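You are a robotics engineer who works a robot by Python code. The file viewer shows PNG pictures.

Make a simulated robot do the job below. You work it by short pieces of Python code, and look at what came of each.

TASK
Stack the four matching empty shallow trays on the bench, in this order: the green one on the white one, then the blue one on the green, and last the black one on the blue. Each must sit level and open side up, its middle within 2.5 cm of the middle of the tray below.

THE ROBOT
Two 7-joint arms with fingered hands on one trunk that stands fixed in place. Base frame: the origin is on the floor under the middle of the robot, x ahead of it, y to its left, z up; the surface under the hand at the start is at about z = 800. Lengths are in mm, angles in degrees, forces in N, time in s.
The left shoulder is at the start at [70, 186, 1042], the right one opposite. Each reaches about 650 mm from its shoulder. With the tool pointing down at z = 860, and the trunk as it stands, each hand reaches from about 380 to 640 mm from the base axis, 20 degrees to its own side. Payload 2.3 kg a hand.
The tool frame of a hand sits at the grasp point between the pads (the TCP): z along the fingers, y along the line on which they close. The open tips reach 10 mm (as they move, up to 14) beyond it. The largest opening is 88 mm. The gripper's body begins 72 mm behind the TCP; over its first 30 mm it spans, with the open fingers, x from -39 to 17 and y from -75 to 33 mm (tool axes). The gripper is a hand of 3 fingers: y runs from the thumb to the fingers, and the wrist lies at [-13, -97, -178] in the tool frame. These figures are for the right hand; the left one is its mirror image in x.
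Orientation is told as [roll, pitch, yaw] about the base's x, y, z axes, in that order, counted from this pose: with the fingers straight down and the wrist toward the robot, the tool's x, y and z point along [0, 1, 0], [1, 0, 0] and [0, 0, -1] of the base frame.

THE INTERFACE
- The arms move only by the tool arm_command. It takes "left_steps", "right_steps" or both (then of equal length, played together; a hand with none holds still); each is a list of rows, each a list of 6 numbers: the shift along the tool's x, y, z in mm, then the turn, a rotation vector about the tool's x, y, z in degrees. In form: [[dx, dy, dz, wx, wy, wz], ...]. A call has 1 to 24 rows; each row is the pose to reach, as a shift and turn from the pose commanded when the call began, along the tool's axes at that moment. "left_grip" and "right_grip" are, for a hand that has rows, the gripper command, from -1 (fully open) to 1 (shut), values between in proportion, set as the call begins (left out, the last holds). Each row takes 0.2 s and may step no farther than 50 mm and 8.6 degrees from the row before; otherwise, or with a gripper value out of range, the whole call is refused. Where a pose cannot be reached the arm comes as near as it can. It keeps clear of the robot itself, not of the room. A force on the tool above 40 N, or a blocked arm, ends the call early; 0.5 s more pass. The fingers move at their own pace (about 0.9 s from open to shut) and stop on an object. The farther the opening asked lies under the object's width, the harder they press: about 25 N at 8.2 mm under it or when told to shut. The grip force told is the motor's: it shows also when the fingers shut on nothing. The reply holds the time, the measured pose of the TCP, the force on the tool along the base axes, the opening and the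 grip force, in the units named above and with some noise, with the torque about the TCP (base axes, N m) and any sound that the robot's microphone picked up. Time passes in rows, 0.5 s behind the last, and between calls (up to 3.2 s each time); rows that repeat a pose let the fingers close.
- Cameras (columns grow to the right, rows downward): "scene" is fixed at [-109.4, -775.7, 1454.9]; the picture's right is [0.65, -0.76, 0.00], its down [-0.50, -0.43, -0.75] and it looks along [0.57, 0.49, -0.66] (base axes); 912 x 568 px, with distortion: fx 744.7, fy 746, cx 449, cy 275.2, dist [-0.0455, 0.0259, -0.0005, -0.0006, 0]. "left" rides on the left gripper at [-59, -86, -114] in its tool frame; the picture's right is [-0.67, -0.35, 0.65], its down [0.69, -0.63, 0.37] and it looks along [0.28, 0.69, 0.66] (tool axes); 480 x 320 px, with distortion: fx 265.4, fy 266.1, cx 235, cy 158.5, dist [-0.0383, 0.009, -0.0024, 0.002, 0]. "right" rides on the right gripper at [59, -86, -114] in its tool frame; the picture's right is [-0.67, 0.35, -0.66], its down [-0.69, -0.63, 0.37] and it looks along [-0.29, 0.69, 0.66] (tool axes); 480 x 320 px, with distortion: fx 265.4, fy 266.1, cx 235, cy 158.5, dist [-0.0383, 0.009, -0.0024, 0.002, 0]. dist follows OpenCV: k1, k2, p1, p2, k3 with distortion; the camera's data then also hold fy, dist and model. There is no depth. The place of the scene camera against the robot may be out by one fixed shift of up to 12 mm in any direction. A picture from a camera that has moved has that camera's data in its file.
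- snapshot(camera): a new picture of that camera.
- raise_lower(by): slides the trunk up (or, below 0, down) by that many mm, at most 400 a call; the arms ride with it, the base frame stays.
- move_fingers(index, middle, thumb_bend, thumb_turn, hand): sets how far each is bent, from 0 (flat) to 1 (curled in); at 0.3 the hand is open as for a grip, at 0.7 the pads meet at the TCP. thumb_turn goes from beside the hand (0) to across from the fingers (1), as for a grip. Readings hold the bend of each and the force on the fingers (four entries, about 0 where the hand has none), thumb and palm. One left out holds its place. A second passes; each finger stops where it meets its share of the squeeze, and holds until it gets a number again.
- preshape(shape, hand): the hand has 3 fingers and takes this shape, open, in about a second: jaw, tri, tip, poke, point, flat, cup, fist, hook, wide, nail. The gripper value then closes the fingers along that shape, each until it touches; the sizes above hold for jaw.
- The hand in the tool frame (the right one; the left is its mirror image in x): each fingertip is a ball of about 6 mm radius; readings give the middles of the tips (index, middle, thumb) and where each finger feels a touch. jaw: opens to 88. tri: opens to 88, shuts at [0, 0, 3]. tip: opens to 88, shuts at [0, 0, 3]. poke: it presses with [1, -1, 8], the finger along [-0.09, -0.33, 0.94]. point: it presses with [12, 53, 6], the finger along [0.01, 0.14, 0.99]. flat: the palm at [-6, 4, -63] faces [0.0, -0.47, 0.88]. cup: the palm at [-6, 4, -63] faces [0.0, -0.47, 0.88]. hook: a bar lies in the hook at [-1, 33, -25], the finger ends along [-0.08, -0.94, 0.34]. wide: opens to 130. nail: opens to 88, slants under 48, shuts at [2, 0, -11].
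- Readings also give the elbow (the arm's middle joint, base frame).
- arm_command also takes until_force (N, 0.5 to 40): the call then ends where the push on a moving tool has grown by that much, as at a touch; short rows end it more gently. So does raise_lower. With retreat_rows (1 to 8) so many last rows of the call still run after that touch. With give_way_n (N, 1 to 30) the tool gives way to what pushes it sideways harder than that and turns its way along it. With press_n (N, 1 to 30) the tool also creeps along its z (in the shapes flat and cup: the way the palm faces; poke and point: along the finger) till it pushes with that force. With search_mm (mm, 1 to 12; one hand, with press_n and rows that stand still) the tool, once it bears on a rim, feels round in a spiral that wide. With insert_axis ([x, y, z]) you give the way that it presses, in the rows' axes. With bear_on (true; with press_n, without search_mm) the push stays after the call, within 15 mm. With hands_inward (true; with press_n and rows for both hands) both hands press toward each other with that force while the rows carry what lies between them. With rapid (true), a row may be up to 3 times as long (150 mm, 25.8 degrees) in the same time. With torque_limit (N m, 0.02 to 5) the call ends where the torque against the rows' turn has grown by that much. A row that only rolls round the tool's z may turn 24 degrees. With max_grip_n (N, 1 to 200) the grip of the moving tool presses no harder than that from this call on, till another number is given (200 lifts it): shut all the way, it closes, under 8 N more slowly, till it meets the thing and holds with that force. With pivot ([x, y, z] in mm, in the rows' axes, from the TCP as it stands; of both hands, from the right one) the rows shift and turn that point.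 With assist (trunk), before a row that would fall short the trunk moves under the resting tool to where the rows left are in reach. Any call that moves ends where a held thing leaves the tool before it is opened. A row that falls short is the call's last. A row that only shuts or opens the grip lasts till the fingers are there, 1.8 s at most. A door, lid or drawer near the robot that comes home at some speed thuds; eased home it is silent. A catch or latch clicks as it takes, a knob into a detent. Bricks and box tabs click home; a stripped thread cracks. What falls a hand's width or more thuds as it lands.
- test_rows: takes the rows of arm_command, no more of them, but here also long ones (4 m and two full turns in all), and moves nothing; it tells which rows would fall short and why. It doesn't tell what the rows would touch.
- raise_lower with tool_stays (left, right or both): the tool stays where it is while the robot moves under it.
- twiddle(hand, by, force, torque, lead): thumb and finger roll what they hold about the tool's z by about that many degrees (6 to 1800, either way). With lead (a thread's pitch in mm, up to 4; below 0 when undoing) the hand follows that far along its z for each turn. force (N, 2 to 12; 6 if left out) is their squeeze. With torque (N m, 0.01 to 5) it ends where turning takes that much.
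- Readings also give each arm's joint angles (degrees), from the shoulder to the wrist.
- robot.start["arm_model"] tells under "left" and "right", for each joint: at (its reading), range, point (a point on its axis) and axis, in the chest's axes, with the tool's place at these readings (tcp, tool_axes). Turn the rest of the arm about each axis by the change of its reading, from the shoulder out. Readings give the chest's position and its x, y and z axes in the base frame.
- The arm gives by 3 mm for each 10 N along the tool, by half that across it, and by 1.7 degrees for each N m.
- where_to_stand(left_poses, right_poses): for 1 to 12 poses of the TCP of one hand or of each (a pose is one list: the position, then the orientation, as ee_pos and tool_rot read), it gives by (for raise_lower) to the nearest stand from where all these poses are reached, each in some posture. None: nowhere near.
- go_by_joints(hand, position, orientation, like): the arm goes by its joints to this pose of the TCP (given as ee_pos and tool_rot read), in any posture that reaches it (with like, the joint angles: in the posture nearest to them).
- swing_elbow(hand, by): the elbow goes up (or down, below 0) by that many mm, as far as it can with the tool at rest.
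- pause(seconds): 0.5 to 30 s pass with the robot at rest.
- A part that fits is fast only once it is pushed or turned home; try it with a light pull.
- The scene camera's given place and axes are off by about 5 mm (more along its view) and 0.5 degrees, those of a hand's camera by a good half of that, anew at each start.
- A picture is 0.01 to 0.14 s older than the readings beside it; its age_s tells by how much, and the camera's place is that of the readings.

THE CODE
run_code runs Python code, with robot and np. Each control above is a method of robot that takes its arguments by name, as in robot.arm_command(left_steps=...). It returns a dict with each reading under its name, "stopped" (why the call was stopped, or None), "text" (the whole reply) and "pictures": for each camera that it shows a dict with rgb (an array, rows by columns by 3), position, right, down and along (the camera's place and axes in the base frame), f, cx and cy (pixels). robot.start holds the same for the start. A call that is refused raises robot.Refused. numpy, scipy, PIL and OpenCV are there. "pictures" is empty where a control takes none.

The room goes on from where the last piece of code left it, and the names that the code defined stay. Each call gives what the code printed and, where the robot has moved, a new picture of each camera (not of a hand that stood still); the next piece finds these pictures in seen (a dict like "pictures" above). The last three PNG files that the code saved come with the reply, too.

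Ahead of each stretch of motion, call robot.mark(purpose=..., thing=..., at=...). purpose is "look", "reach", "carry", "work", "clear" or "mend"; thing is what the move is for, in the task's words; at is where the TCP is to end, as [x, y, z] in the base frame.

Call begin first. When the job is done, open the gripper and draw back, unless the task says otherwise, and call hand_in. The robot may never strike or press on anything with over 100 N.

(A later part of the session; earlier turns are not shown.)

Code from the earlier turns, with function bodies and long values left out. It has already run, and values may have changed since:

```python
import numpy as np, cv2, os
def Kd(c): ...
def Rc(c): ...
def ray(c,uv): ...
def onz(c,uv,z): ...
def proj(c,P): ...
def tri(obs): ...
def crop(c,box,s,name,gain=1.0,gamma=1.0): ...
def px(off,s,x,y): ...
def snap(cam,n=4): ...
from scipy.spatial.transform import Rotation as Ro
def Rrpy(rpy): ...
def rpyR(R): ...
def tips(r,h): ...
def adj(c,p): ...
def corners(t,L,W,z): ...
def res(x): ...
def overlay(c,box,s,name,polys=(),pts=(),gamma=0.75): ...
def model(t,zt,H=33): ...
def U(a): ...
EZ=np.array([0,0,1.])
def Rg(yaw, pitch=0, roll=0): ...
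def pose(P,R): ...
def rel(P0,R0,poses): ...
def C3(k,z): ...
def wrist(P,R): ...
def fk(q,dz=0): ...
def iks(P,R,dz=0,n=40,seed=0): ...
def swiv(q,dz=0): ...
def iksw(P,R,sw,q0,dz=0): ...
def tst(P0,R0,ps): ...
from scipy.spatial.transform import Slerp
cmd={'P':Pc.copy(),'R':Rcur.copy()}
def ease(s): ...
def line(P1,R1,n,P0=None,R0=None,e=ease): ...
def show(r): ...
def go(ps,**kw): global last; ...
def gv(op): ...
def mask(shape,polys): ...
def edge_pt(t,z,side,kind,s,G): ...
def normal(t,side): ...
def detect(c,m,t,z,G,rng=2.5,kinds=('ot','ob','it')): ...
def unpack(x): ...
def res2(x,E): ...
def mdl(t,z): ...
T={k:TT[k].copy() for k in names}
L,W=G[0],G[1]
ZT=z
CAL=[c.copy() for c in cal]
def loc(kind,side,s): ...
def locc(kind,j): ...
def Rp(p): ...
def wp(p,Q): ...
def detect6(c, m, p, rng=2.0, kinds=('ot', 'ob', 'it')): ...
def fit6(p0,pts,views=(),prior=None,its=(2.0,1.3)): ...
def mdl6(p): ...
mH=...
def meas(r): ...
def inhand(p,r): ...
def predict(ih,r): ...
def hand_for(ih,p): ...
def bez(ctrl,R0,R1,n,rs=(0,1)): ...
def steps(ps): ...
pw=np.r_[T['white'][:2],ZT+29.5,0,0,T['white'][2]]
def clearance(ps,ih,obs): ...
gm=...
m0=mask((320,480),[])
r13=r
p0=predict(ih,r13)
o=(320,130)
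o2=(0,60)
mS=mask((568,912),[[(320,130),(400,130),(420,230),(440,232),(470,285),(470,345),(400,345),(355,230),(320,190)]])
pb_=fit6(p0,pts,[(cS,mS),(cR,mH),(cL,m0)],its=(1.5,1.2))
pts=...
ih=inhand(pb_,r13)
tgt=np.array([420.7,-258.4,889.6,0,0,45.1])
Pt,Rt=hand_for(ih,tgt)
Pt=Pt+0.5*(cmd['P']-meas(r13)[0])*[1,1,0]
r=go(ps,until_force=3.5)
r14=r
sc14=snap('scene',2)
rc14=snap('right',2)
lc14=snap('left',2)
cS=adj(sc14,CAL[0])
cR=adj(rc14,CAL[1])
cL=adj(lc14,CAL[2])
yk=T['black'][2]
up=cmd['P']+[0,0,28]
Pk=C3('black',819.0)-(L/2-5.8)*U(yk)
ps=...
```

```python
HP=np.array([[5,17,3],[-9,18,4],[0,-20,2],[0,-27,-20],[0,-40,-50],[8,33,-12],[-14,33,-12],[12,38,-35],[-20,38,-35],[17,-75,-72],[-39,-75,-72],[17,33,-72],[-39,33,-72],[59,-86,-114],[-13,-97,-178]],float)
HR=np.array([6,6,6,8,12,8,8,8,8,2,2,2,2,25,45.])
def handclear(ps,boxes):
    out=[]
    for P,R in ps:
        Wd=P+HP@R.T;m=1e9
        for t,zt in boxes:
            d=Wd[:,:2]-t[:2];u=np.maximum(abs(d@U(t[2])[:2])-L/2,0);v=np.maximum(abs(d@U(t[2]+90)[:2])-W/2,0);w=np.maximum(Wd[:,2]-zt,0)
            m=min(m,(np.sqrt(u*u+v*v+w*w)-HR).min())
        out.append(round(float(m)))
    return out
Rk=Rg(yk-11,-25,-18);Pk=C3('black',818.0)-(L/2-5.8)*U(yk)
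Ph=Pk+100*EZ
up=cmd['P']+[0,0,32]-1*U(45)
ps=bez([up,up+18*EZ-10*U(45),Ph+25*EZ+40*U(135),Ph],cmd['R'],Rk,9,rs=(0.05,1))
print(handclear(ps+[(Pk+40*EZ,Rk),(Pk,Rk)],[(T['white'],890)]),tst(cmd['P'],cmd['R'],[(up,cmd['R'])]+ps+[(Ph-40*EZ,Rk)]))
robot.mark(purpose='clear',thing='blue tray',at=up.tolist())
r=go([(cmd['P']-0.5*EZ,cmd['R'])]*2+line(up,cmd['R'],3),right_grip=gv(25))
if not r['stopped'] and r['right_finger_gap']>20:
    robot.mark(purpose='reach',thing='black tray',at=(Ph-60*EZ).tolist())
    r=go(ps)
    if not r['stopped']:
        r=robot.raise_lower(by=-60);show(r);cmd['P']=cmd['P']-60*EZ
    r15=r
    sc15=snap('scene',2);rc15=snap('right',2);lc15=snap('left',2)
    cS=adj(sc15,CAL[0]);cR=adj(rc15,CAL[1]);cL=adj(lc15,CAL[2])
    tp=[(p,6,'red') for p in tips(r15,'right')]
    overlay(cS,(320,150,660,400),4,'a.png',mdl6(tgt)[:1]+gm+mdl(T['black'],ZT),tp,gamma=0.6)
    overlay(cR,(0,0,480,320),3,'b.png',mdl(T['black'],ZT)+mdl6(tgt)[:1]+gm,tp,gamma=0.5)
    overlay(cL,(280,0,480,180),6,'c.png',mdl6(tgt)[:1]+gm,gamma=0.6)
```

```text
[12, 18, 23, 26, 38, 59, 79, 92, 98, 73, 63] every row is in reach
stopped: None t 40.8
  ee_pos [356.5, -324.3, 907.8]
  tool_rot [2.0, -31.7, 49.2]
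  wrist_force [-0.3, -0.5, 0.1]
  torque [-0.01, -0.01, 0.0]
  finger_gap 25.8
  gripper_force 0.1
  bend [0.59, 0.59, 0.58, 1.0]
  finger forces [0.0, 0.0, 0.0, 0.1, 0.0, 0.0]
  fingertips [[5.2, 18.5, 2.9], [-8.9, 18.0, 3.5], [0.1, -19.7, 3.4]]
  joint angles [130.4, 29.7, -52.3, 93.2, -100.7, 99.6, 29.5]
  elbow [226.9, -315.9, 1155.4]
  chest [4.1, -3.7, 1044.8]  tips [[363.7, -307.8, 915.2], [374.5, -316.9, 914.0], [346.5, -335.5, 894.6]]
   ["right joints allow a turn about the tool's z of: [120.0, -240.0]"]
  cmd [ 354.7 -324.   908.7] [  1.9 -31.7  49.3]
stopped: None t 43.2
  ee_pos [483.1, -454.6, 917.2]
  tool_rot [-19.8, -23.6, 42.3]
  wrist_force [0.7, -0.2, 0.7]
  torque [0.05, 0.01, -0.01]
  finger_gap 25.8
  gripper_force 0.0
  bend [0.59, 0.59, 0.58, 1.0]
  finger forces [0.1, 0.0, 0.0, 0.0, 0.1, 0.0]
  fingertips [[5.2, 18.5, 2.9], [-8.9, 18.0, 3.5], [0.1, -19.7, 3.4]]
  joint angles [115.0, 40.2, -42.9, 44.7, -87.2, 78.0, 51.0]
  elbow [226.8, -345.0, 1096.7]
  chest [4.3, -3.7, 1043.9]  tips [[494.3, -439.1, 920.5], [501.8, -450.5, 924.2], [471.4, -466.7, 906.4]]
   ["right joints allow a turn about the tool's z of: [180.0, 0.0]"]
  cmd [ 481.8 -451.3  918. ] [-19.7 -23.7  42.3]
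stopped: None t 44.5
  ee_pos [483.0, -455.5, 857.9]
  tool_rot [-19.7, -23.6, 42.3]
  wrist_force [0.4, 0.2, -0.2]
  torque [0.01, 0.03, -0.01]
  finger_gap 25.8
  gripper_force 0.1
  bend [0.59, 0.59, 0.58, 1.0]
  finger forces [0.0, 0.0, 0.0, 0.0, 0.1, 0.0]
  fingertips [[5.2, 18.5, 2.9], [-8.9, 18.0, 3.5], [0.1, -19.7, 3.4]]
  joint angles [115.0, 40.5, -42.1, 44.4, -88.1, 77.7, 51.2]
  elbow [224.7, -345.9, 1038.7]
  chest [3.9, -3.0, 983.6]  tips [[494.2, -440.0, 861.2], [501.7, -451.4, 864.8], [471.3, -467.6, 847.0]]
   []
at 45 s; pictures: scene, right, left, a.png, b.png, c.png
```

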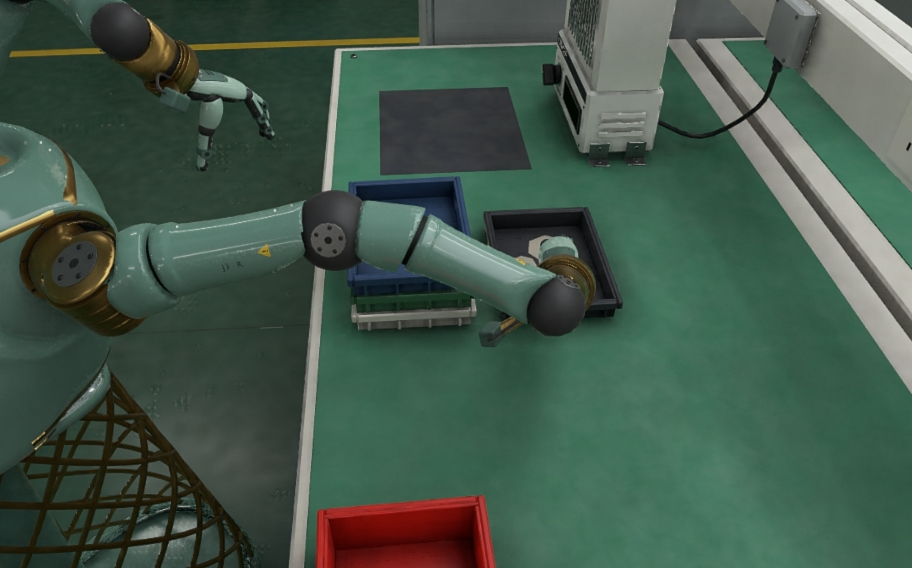

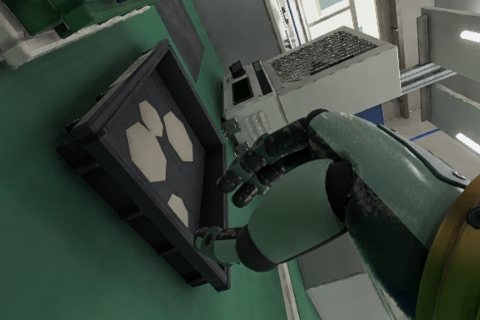

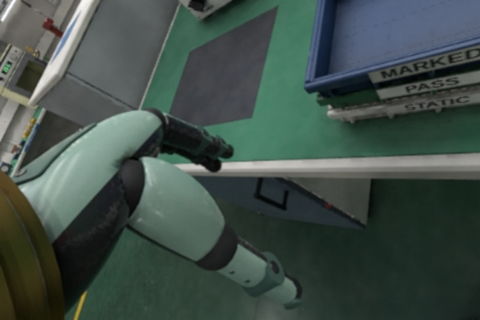

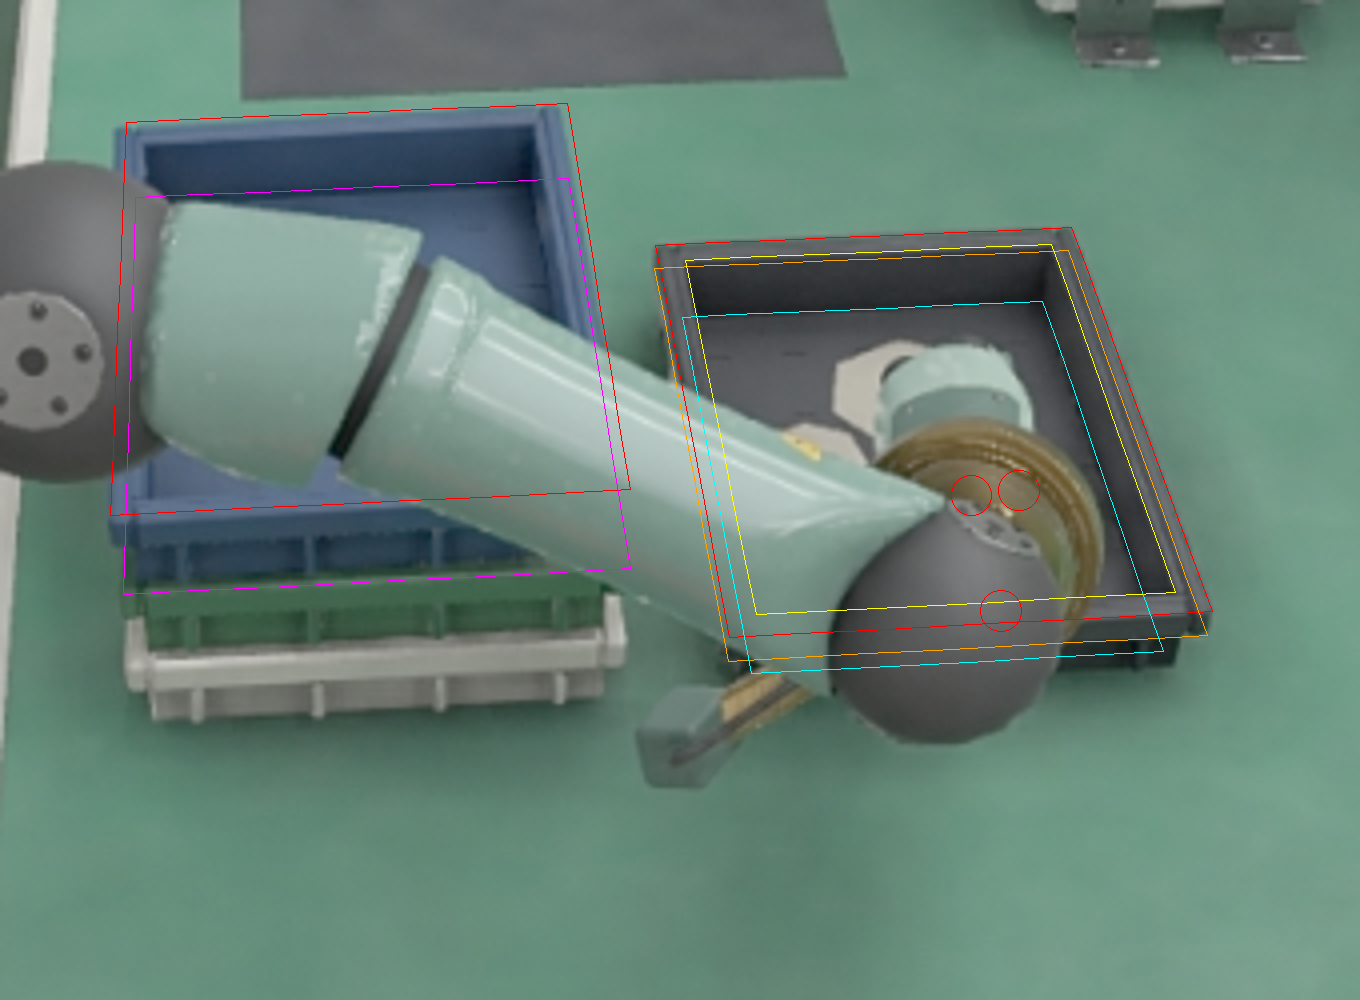

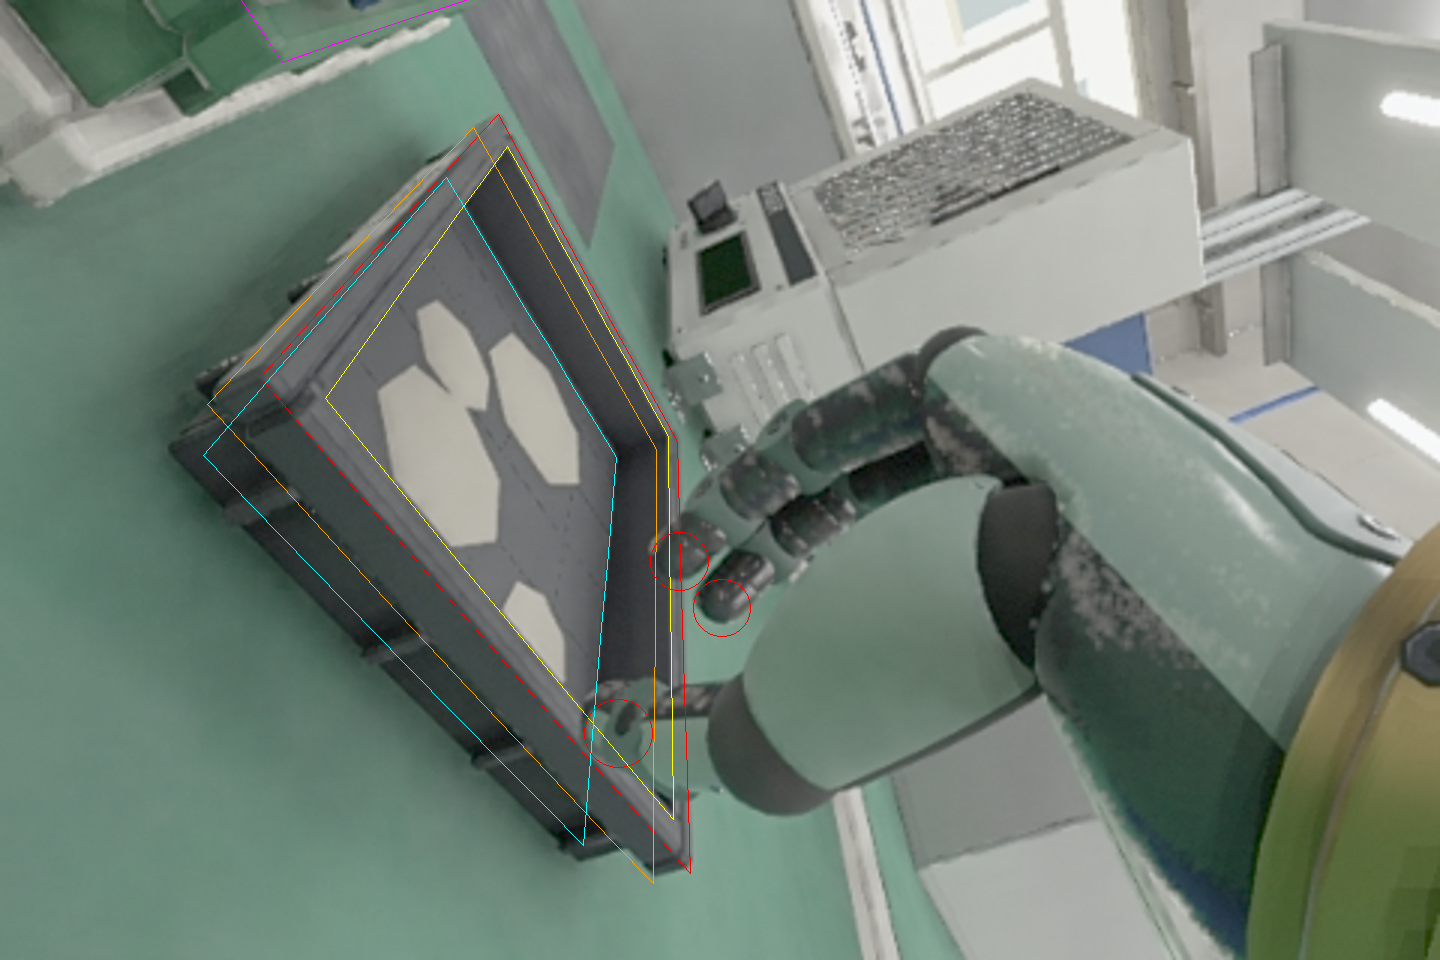

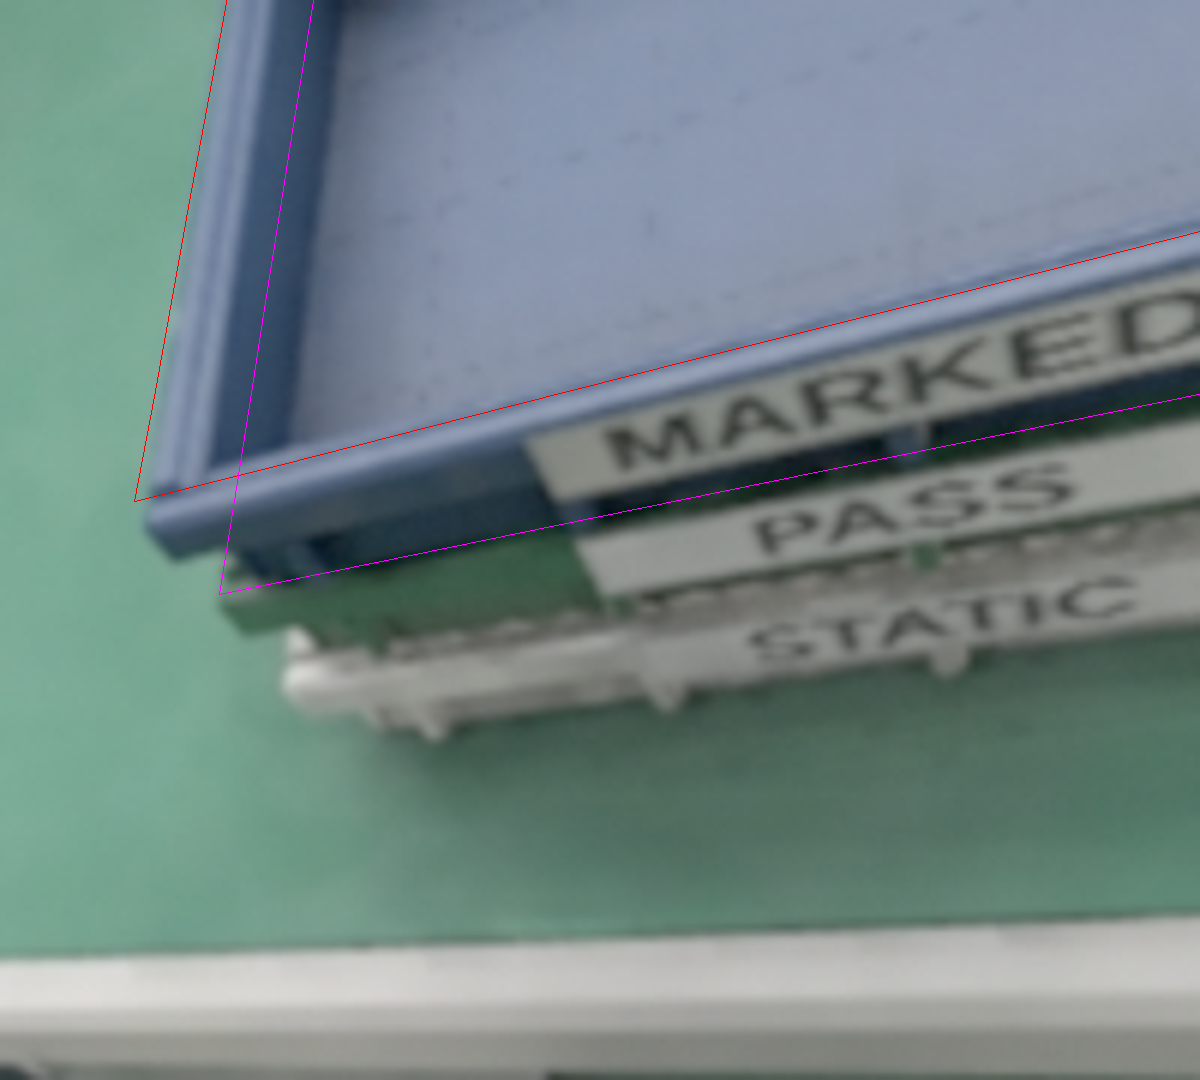

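```python
pk0=np.r_[T['black'][:2],ZT,0,0,yk]
print('tips in black frame now',(tips(r15,'right')-pk0[:3])@Rp(pk0))
Rk=Rg(yk-10,-26.5,-18)
Pk2=Pk+2.5*U(135)+1.0*U(45)+0.3*EZ
print('planned',(Pk2+np.array(r15['right_fingertips'])@Rk.T-pk0[:3])@Rp(pk0))
ps=line(Pk2,Rk,5)
Rs=Rg(45,-33,-18);Ps=C3('white',905)-(L/2-6)*U(45)
tt=tst(cmd['P'],cmd['R'],ps+[(Pk2+50*EZ,Rk),(Pk2+125*EZ+20*U(135),Rk),(Ps+35*EZ,Rs),(Ps,Rs)]);print(tt)
if tt.startswith('every'):
    robot.mark(purpose='reach',thing='black tray',at=Pk2.tolist())
    r=go(ps)
    print('tips in black frame',(tips(r,'right')-pk0[:3])@Rp(pk0))
    if not r['stopped'] and np.linalg.norm(r['right_wrist_force'])<4:
        r=go([(Pk2,Rk)],right_grip=1)
    r16=r;print(r.get('right_touch'))
    sc16=snap('scene',2);rc16=snap('right',2)
    cS=adj(sc16,CAL[0]);cR=adj(rc16,CAL[1])
    overlay(cS,(450,180,680,370),5,'a.png',mdl(T['black'],ZT),gamma=0.6)
    overlay(cR,(0,0,480,320),3,'b.png',mdl(T['black'],ZT),gamma=0.5)
```

```text
tips in black frame now [[ -76.2   -0.8   31.8]
 [ -79.   -14.2   35.4]
 [-111.9   -4.    17.6]]
planned [[ -73.3    6.    -7.3]
 [ -75.8   -7.4   -3.7]
 [-108.5    1.8  -22.4]]
every row is in reach
stopped: None t 46.1
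  ee_pos [481.6, -450.9, 817.5]
  tool_rot [-19.9, -25.2, 43.8]
  wrist_force [-0.1, -1.4, 3.7]
  torque [-0.08, 0.02, 0.0]
  finger_gap 25.8
  gripper_force 0.0
  bend [0.59, 0.59, 0.58, 1.0]
  finger forces [0.0, 0.1, 0.0, 0.0, 2.6, 0.0]
  fingertips [[5.2, 18.5, 2.9], [-8.9, 18.0, 3.5], [-0.2, -18.5, 1.9]]
  joint angles [105.1, 43.5, -35.8, 40.0, -84.7, 78.2, 47.3]
  elbow [223.0, -353.8, 1005.4]
  chest [4.2, -4.3, 984.3]  tips [[492.4, -435.2, 821.3], [500.1, -446.4, 824.9], [470.6, -462.6, 808.1]]
   ["right joints allow a turn about the tool's z of: [190.0, 0.0]"]
  cmd [ 480.8 -448.8  818.3] [-20.  -25.1  43.9]
tips in black frame [[ -74.1    3.9   -8.1]
 [ -76.7   -9.5   -4.5]
 [-108.9   -0.   -21.3]]
stopped: None t 48.3
  ee_pos [480.5, -450.4, 818.1]
  tool_rot [-19.9, -25.1, 43.9]
  wrist_force [-0.5, 0.1, -0.4]
  torque [-0.03, 0.0, 0.02]
  finger_gap 4.5
  gripper_force 17.4
  bend [0.7, 0.69, 0.68, 1.0]
  finger forces [12.9, 4.8, 0.1, 0.0, 17.5, 0.0]
  fingertips [[0.9, 5.3, 2.9], [-8.6, 7.0, 1.8], [-1.9, -6.7, 0.8]]
  joint angles [106.9, 42.8, -36.5, 43.1, -84.9, 78.2, 45.6]
  elbow [228.4, -352.3, 1012.2]
  chest [4.6, -4.7, 983.3]  tips [[485.0, -446.3, 817.6], [490.7, -452.6, 822.2], [477.6, -456.1, 815.2]]
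   ["right joints allow a turn about the tool's z of: [190.0, 0.0]"]
  cmd [ 480.8 -448.8  818.3] [-20.  -25.1  43.9]
[[0.7, 2.6, 1.2], [-8.4, 4.5, 1.5], [-0.8, -2.5, 0.4]]
at 48 s; pictures: scene, right, a.png, b.png
```

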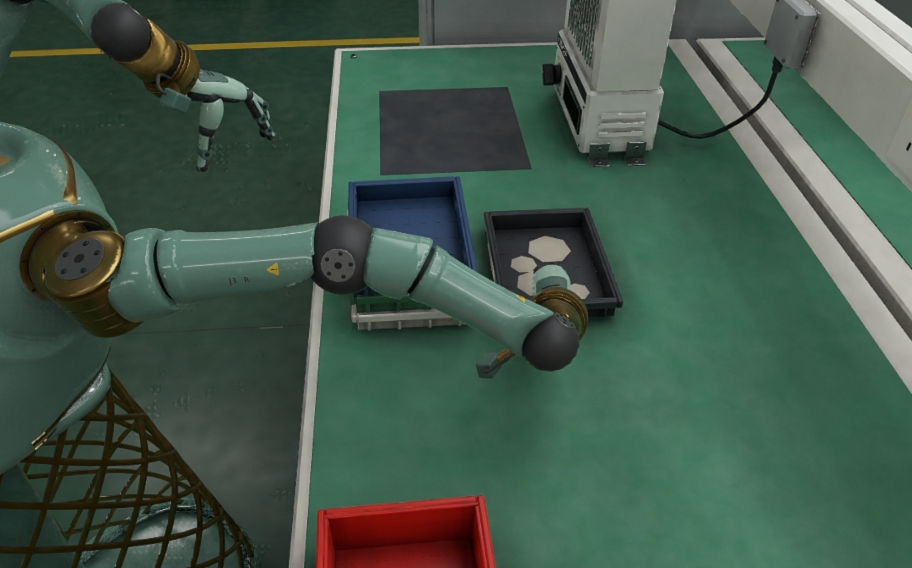

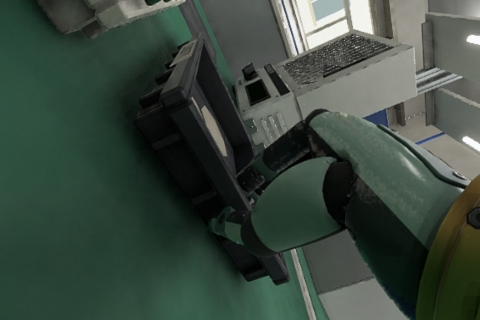

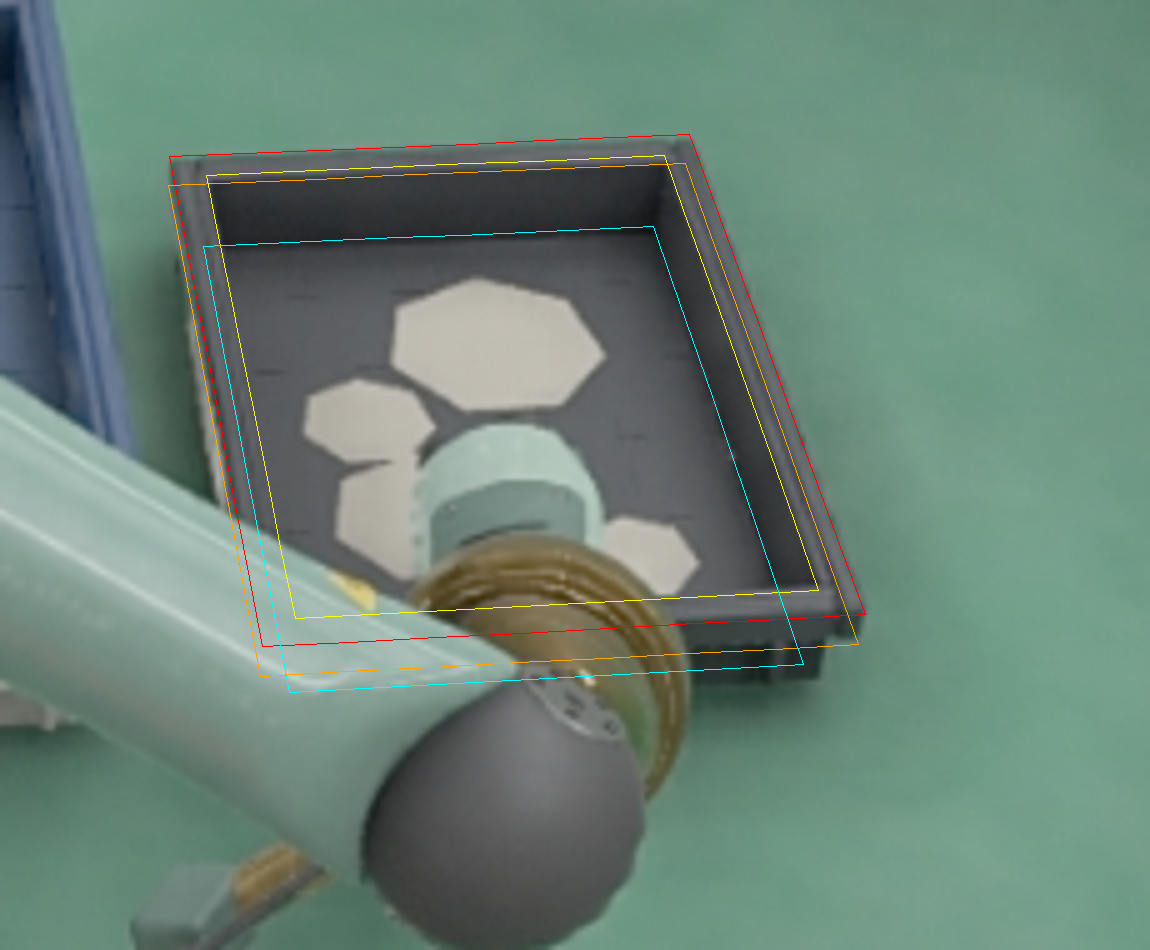

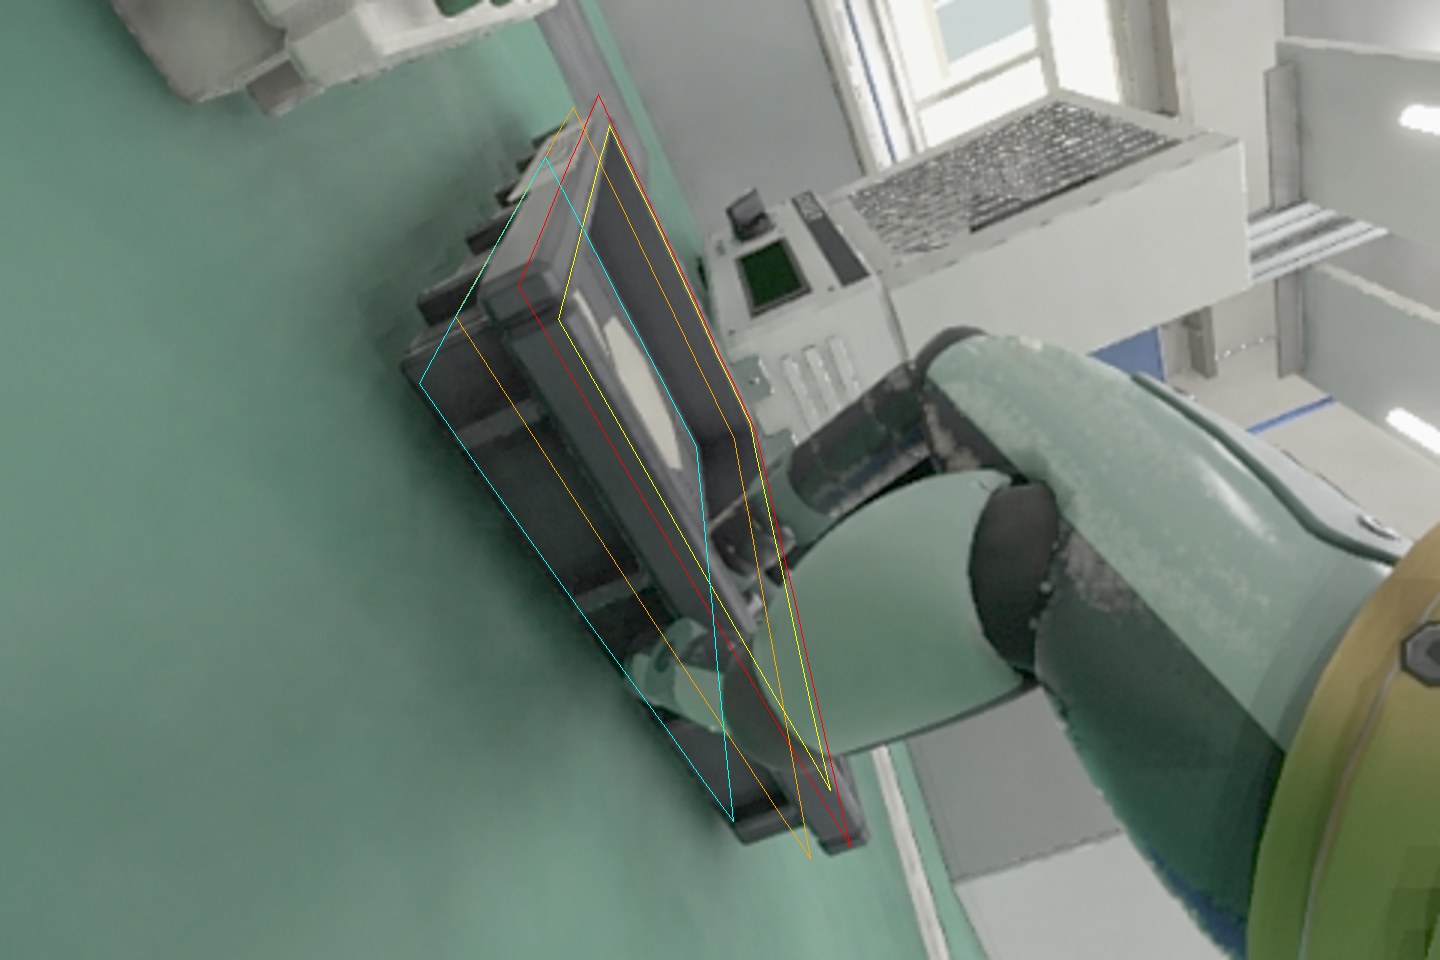

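```python
ih=inhand(np.r_[T['black'][:2]-0.8*U(45)[:2],ZT+2,0,1.3,yk],r16)
P1=cmd['P']+[0,0,40]
robot.mark(purpose='carry',thing='black tray',at=P1.tolist())
r=go(line(P1,cmd['R'],7));r17=r;print(r.get('right_touch'))
sc17=snap('scene',2);rc17=snap('right',2)
cS=adj(sc17,CAL[0]);cR=adj(rc17,CAL[1])
p0=predict(ih,r17);print(p0)
overlay(cS,(450,160,680,350),5,'a.png',mdl6(p0),gamma=0.6)
overlay(cR,(0,0,480,320),3,'b.png',mdl6(p0),gamma=0.5)
```

```text
stopped: None t 50.5
  ee_pos [480.9, -451.6, 856.5]
  tool_rot [-19.9, -25.2, 43.8]
  wrist_force [0.3, -1.2, -1.0]
  torque [-0.11, 0.07, 0.0]
  finger_gap 3.3
  gripper_force 24.9
  bend [0.71, 0.68, 0.68, 1.0]
  finger forces [14.3, 9.7, 0.0, 0.0, 25.1, 0.0]
  fingertips [[5.2, 4.6, 3.1], [-10.0, 9.9, 3.4], [-1.0, -5.1, 1.0]]
  joint angles [115.0, 41.0, -41.8, 45.2, -87.3, 79.7, 49.4]
  elbow [225.4, -348.3, 1038.5]
  chest [4.8, -4.9, 983.3]  tips [[482.7, -444.6, 854.2], [494.6, -453.1, 860.9], [478.6, -455.5, 853.8]]
   ["right joints allow a turn about the tool's z of: [190.0, 0.0]"]
  cmd [ 480.8 -448.8  858.3] [-20.  -25.1  43.9]
[[3.4, 0.4, 1.3], [-10.7, 6.5, 1.0], [-0.9, -2.4, 1.0]]
[ 547.4 -387.3  870.    -0.     1.2   45. ]
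at 50 s; pictures: scene, right, a.png, b.png
```

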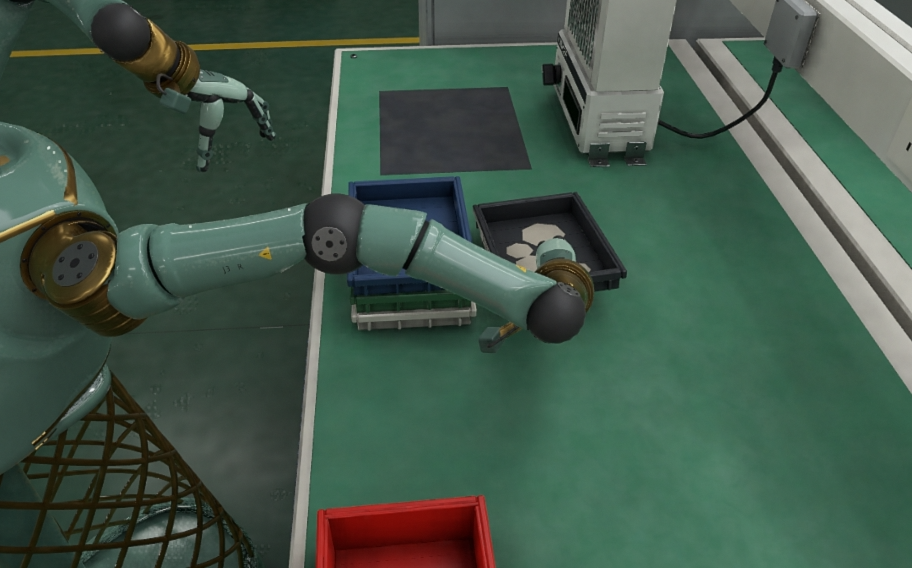

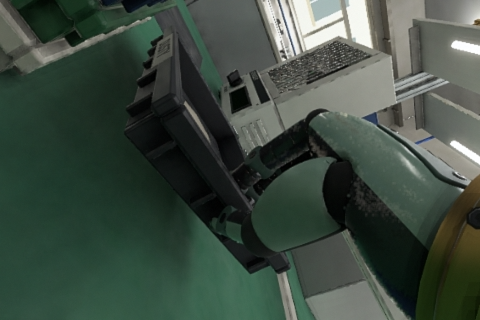

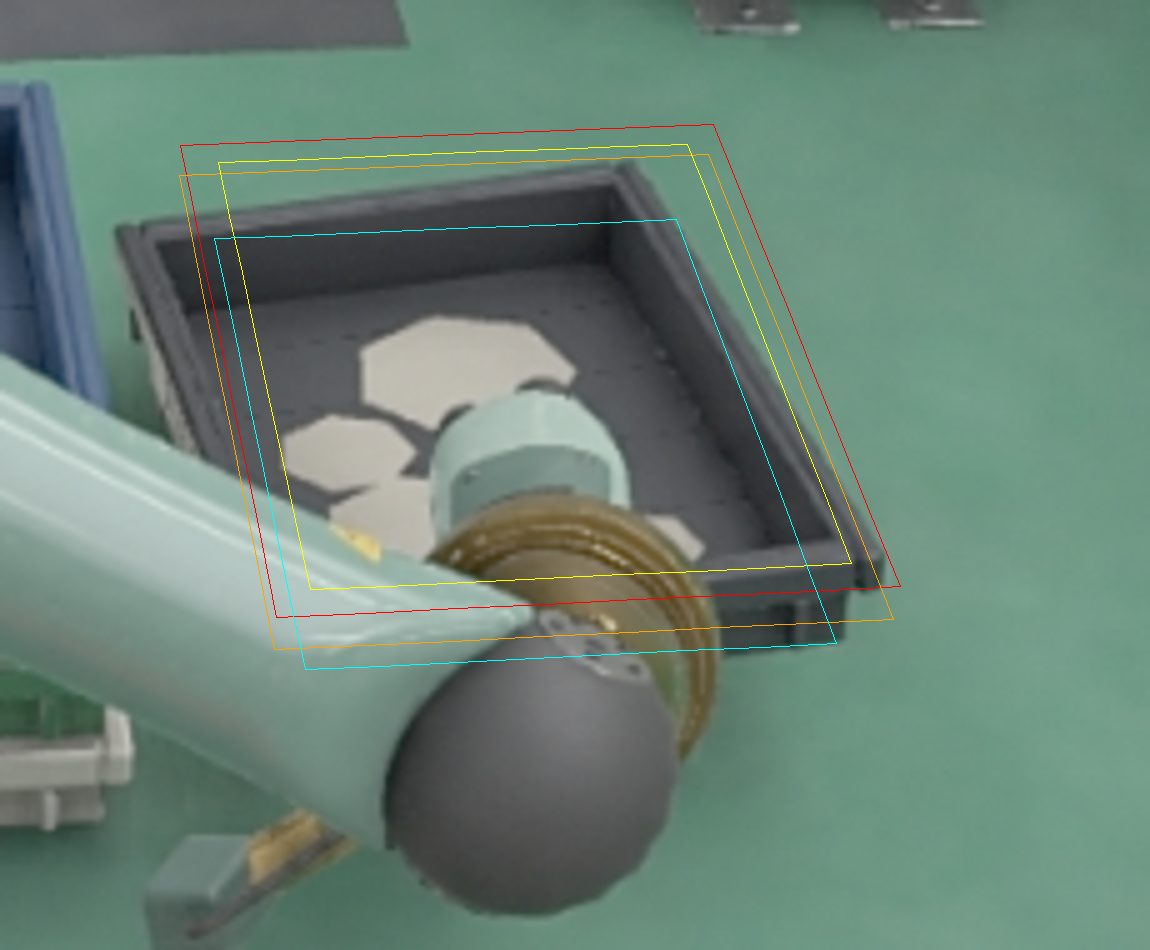

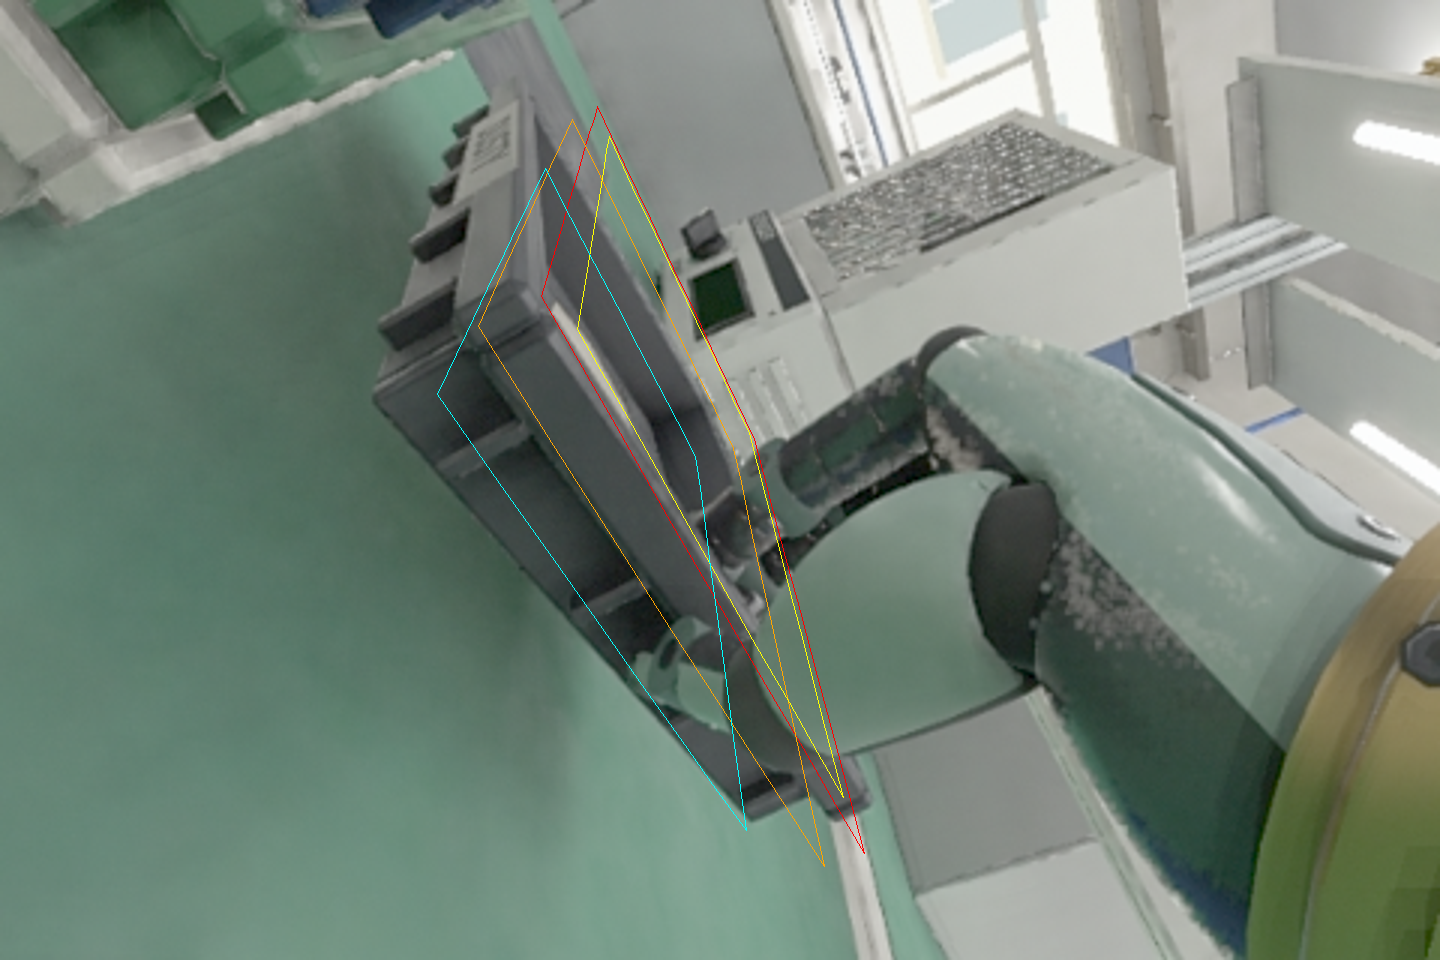

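```python
o=(450,160)
pts=[(cS,locc('ot',0),px(o,5,116,228)),(cS,locc('ot',1),px(o,5,634,160)),(cS,locc('ot',2),px(o,5,886,552)),(cS,locc('it',1),px(o,5,612,183)),(cS,locc('fl',1),px(o,5,608,262)),
(cR,locc('ot',0),px((0,0),3,518,75)),(cR,locc('ot',3),px((0,0),3,522,282)),(cR,locc('ot',2),px((0,0),3,872,805)),(cR,locc('ob',3),px((0,0),3,452,325)),(cR,locc('ob',2),px((0,0),3,835,823))]
mS=mask((568,912),[[(440,220),(530,262),(535,235),(580,235),(598,280),(598,350),(440,350)]])
pk_=fit6(p0,pts,[(cS,mS),(cR,mH)],its=(1.5,1.2))
print('tips in tray frame',(tips(r17,'right')-pk_[:3])@Rp(pk_))
bt=wp(pk_,corners([0,0,0],L,W,-29.5));print('bottom',bt,'gap to stack',-(bt[:,:2]-T['white'][:2])@U(135)[:2]-W/2)
overlay(cS,(450,160,680,350),5,'a.png',mdl6(pk_),gamma=0.6)
overlay(cR,(0,0,480,320),3,'b.png',mdl6(pk_),gamma=0.5)
# the blue tray as it lies
cS_,cL_=adj(sc15,CAL[0]),adj(lc15,CAL[2]);o=(320,150)
pts=[(cS_,locc('ot',0),px(o,4,116,128)),(cS_,locc('ot',1),px(o,4,560,106)),(cS_,locc('ot',3),px(o,4,110,520)),(cL_,locc('ot',0),px((280,0),6,142,515))]
pbl=fit6(tgt,pts,[],prior=np.array([10,10,1,0.3,0.3,3]),its=(1,))
ih=inhand(pk_,r17)
Pt,Rt=hand_for(ih,np.r_[pbl[:2],ZT+90+30,0,0,45.5]);print(Pt,rpyR(Rt))
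```

```text
pts fit [ 539.4 -378.6  862.4   -2.2    7.    49.6]
edge fit [ 538.5 -380.1  863.2   -2.4    7.    49.4] [91, 49] rms 0.64
tips in tray frame [[-83.6   1.2 -19.3]
 [-83.1 -13.6 -13.1]
 [-94.4  -2.7 -21.2]]
bottom [[ 544.6 -261.4  818.8]
 [ 657.2 -356.8  825.1]
 [ 529.6 -505.8  849.1]
 [ 417.  -410.4  842.8]] gap to stack [ 15.  162.1 177.3  30.2]
pts fit [ 418.8 -258.   889.4    0.     0.    45.8]
edge fit [ 418.8 -258.   889.4    0.     0.    45.8] [] rms 0.2
[ 357.  -323.8  931.5] [-16.2 -31.9  38. ]
at 50 s; pictures: a.png, b.png
```

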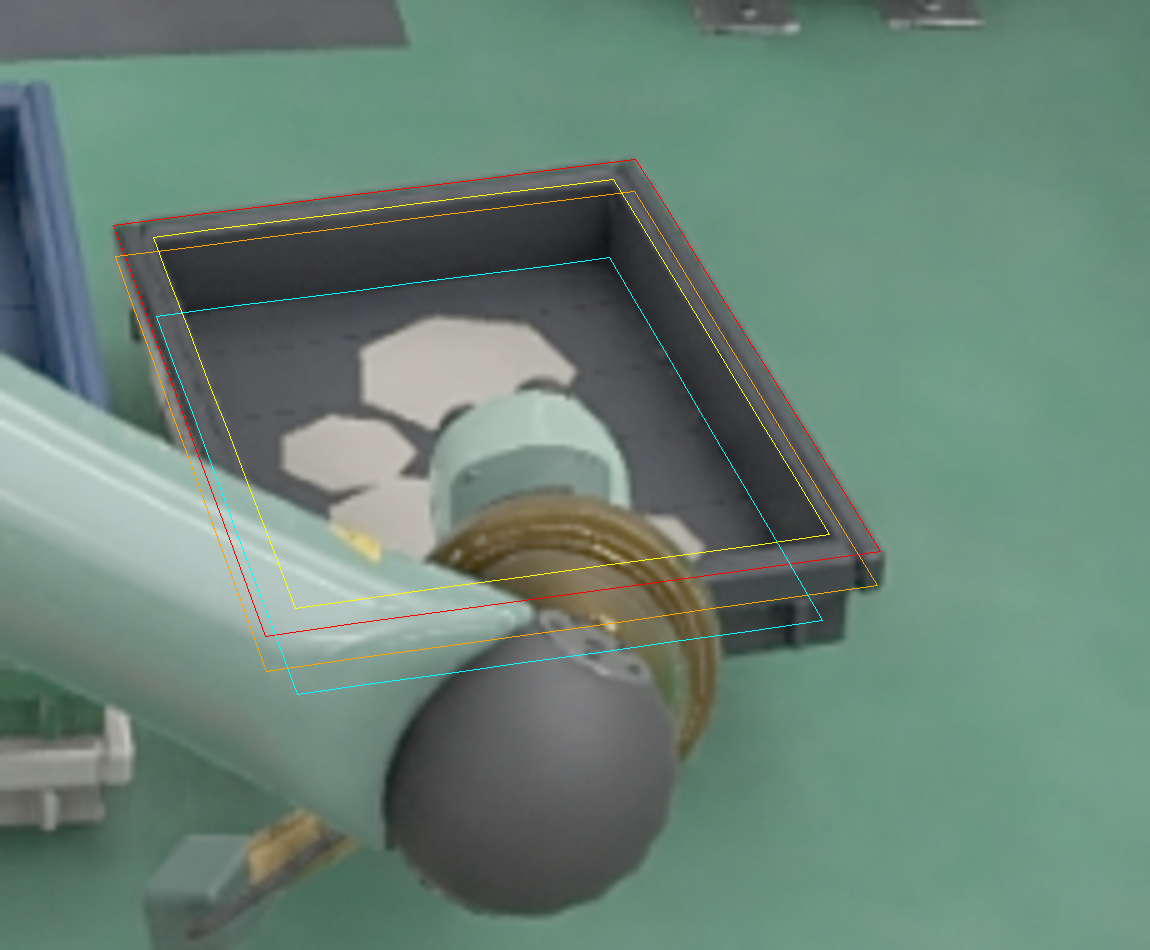

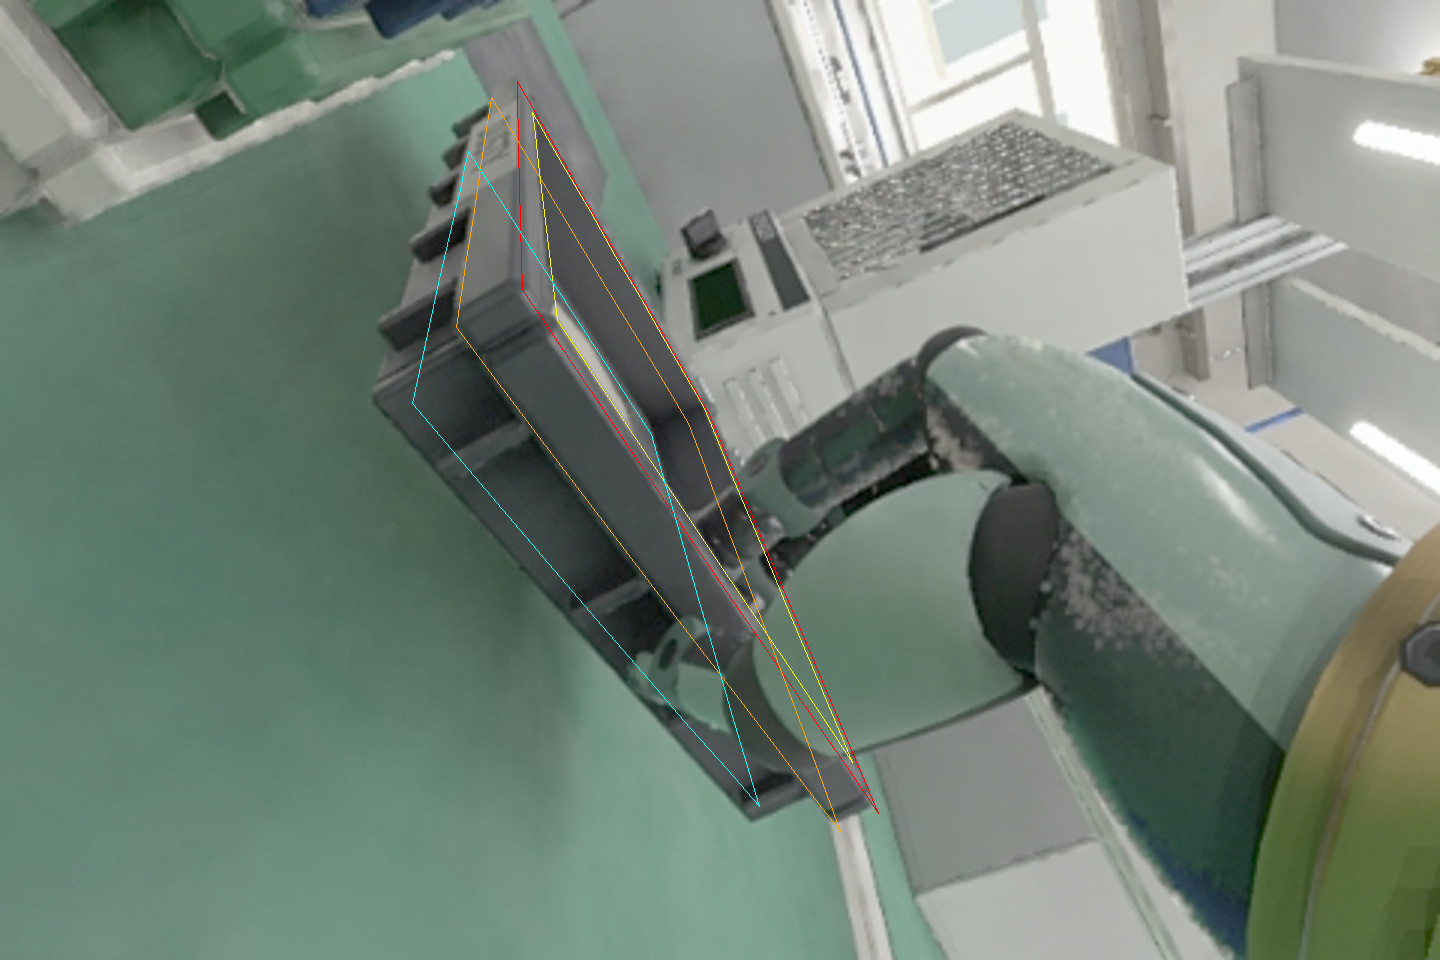

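```python
Pt,Rt=hand_for(ih,np.r_[419.6,-258.2,ZT+90+28,0,0,45.5])
_,Rm_=hand_for(ih,np.r_[0,0,0,0,1.5,41.5])
n=16
pp=bez([cmd['P'],cmd['P']+[0,0,110],cmd['P']+[-10,10,125],Pt+[25,-25,30],Pt],cmd['R'],Rt,n)
sl=Slerp([0,0.3,0.55,1],Ro.from_matrix([cmd['R'],Rm_,Rm_,Rt]))
ps=[(P,sl((i+1)/n).as_matrix()) for i,(P,_) in enumerate(pp)]
def gap3(ps,ih):
    gx,gy=np.meshgrid(np.linspace(-L/2,L/2,21),np.linspace(-W/2,W/2,15));Q=np.c_[gx.ravel(),gy.ravel(),np.full(gx.size,-29.5)];out=[]
    for P,R in ps:
        Wd=P+R@ih[0]+Q@(R@ih[1]).T;d=Wd[:,:2]-T['white'][:2]
        u=np.maximum(abs(d@U(45)[:2])-L/2,0);v=np.maximum(abs(d@U(135)[:2])-W/2,0);w=np.maximum(Wd[:,2]-890,0)
        out.append(round(float(np.sqrt(u*u+v*v+w*w).min())))
    return out
g=gap3(ps,ih);tt=tst(cmd['P'],cmd['R'],ps+[(Pt-30*EZ,Rt)])
print(steps(ps),g,tt,np.array([p for p,_ in ps])[:,2])
if min(g[3:])>=24 and tt.startswith('every'):
    robot.mark(purpose='carry',thing='black tray',at=Pt.tolist())
    r=go(ps);r18=r
    sc18=snap('scene',2);rc18=snap('right',2);lc18=snap('left',2)
    cS=adj(sc18,CAL[0]);cR=adj(rc18,CAL[1]);cL=adj(lc18,CAL[2])
    p0=predict(ih,r18);print(p0)
    bm=[(mdl6(pbl)[0][0],'magenta')]
    overlay(cS,(320,110,520,345),5,'a.png',mdl6(p0)+bm,gamma=0.6)
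    overlay(cR,(0,0,480,320),3,'b.png',mdl6(p0)+bm,gamma=0.5)
    overlay(cL,(250,0,480,150),6,'c.png',mdl6(p0)+bm,gamma=0.6)
```

```text
[23.1  2.1] [18, 23, 26, 25, 29, 42, 50, 56, 56, 54, 50, 45, 40, 35, 31, 28] every row is in reach [864.3 873.9 887.  903.2 921.8 941.1 956.1 962.4 962.7 959.8 955.1 949.6 943.7 938.1 933.1 929.5]
stopped: None t 54.2
  ee_pos [359.0, -324.0, 930.8]
  tool_rot [-16.3, -31.7, 38.2]
  wrist_force [0.4, 1.3, -1.4]
  torque [-0.09, 0.11, 0.02]
  finger_gap 4.0
  gripper_force 25.0
  bend [0.71, 0.69, 0.68, 1.0]
  finger forces [15.3, 9.1, 0.0, 0.0, 25.9, 0.0]
  fingertips [[5.2, 4.6, 3.1], [-7.9, 8.0, 1.6], [0.3, -5.6, 1.1]]
  joint angles [153.2, 10.6, -64.7, 123.0, -88.2, 89.0, 21.6]
  elbow [176.9, -250.9, 1176.0]
  chest [4.6, -3.0, 983.7]  tips [[361.4, -316.9, 929.4], [369.0, -326.3, 935.6], [355.7, -326.6, 926.9]]
   ["right joints allow a turn about the tool's z of: [40.0, -160.0]"]
  cmd [ 357.8 -324.   929.5] [-16.2 -31.9  38. ]
[ 420.6 -257.9  948.5   -0.     0.2   45.7]
at 54 s; pictures: scene, right, a.png, b.png, c.png
```

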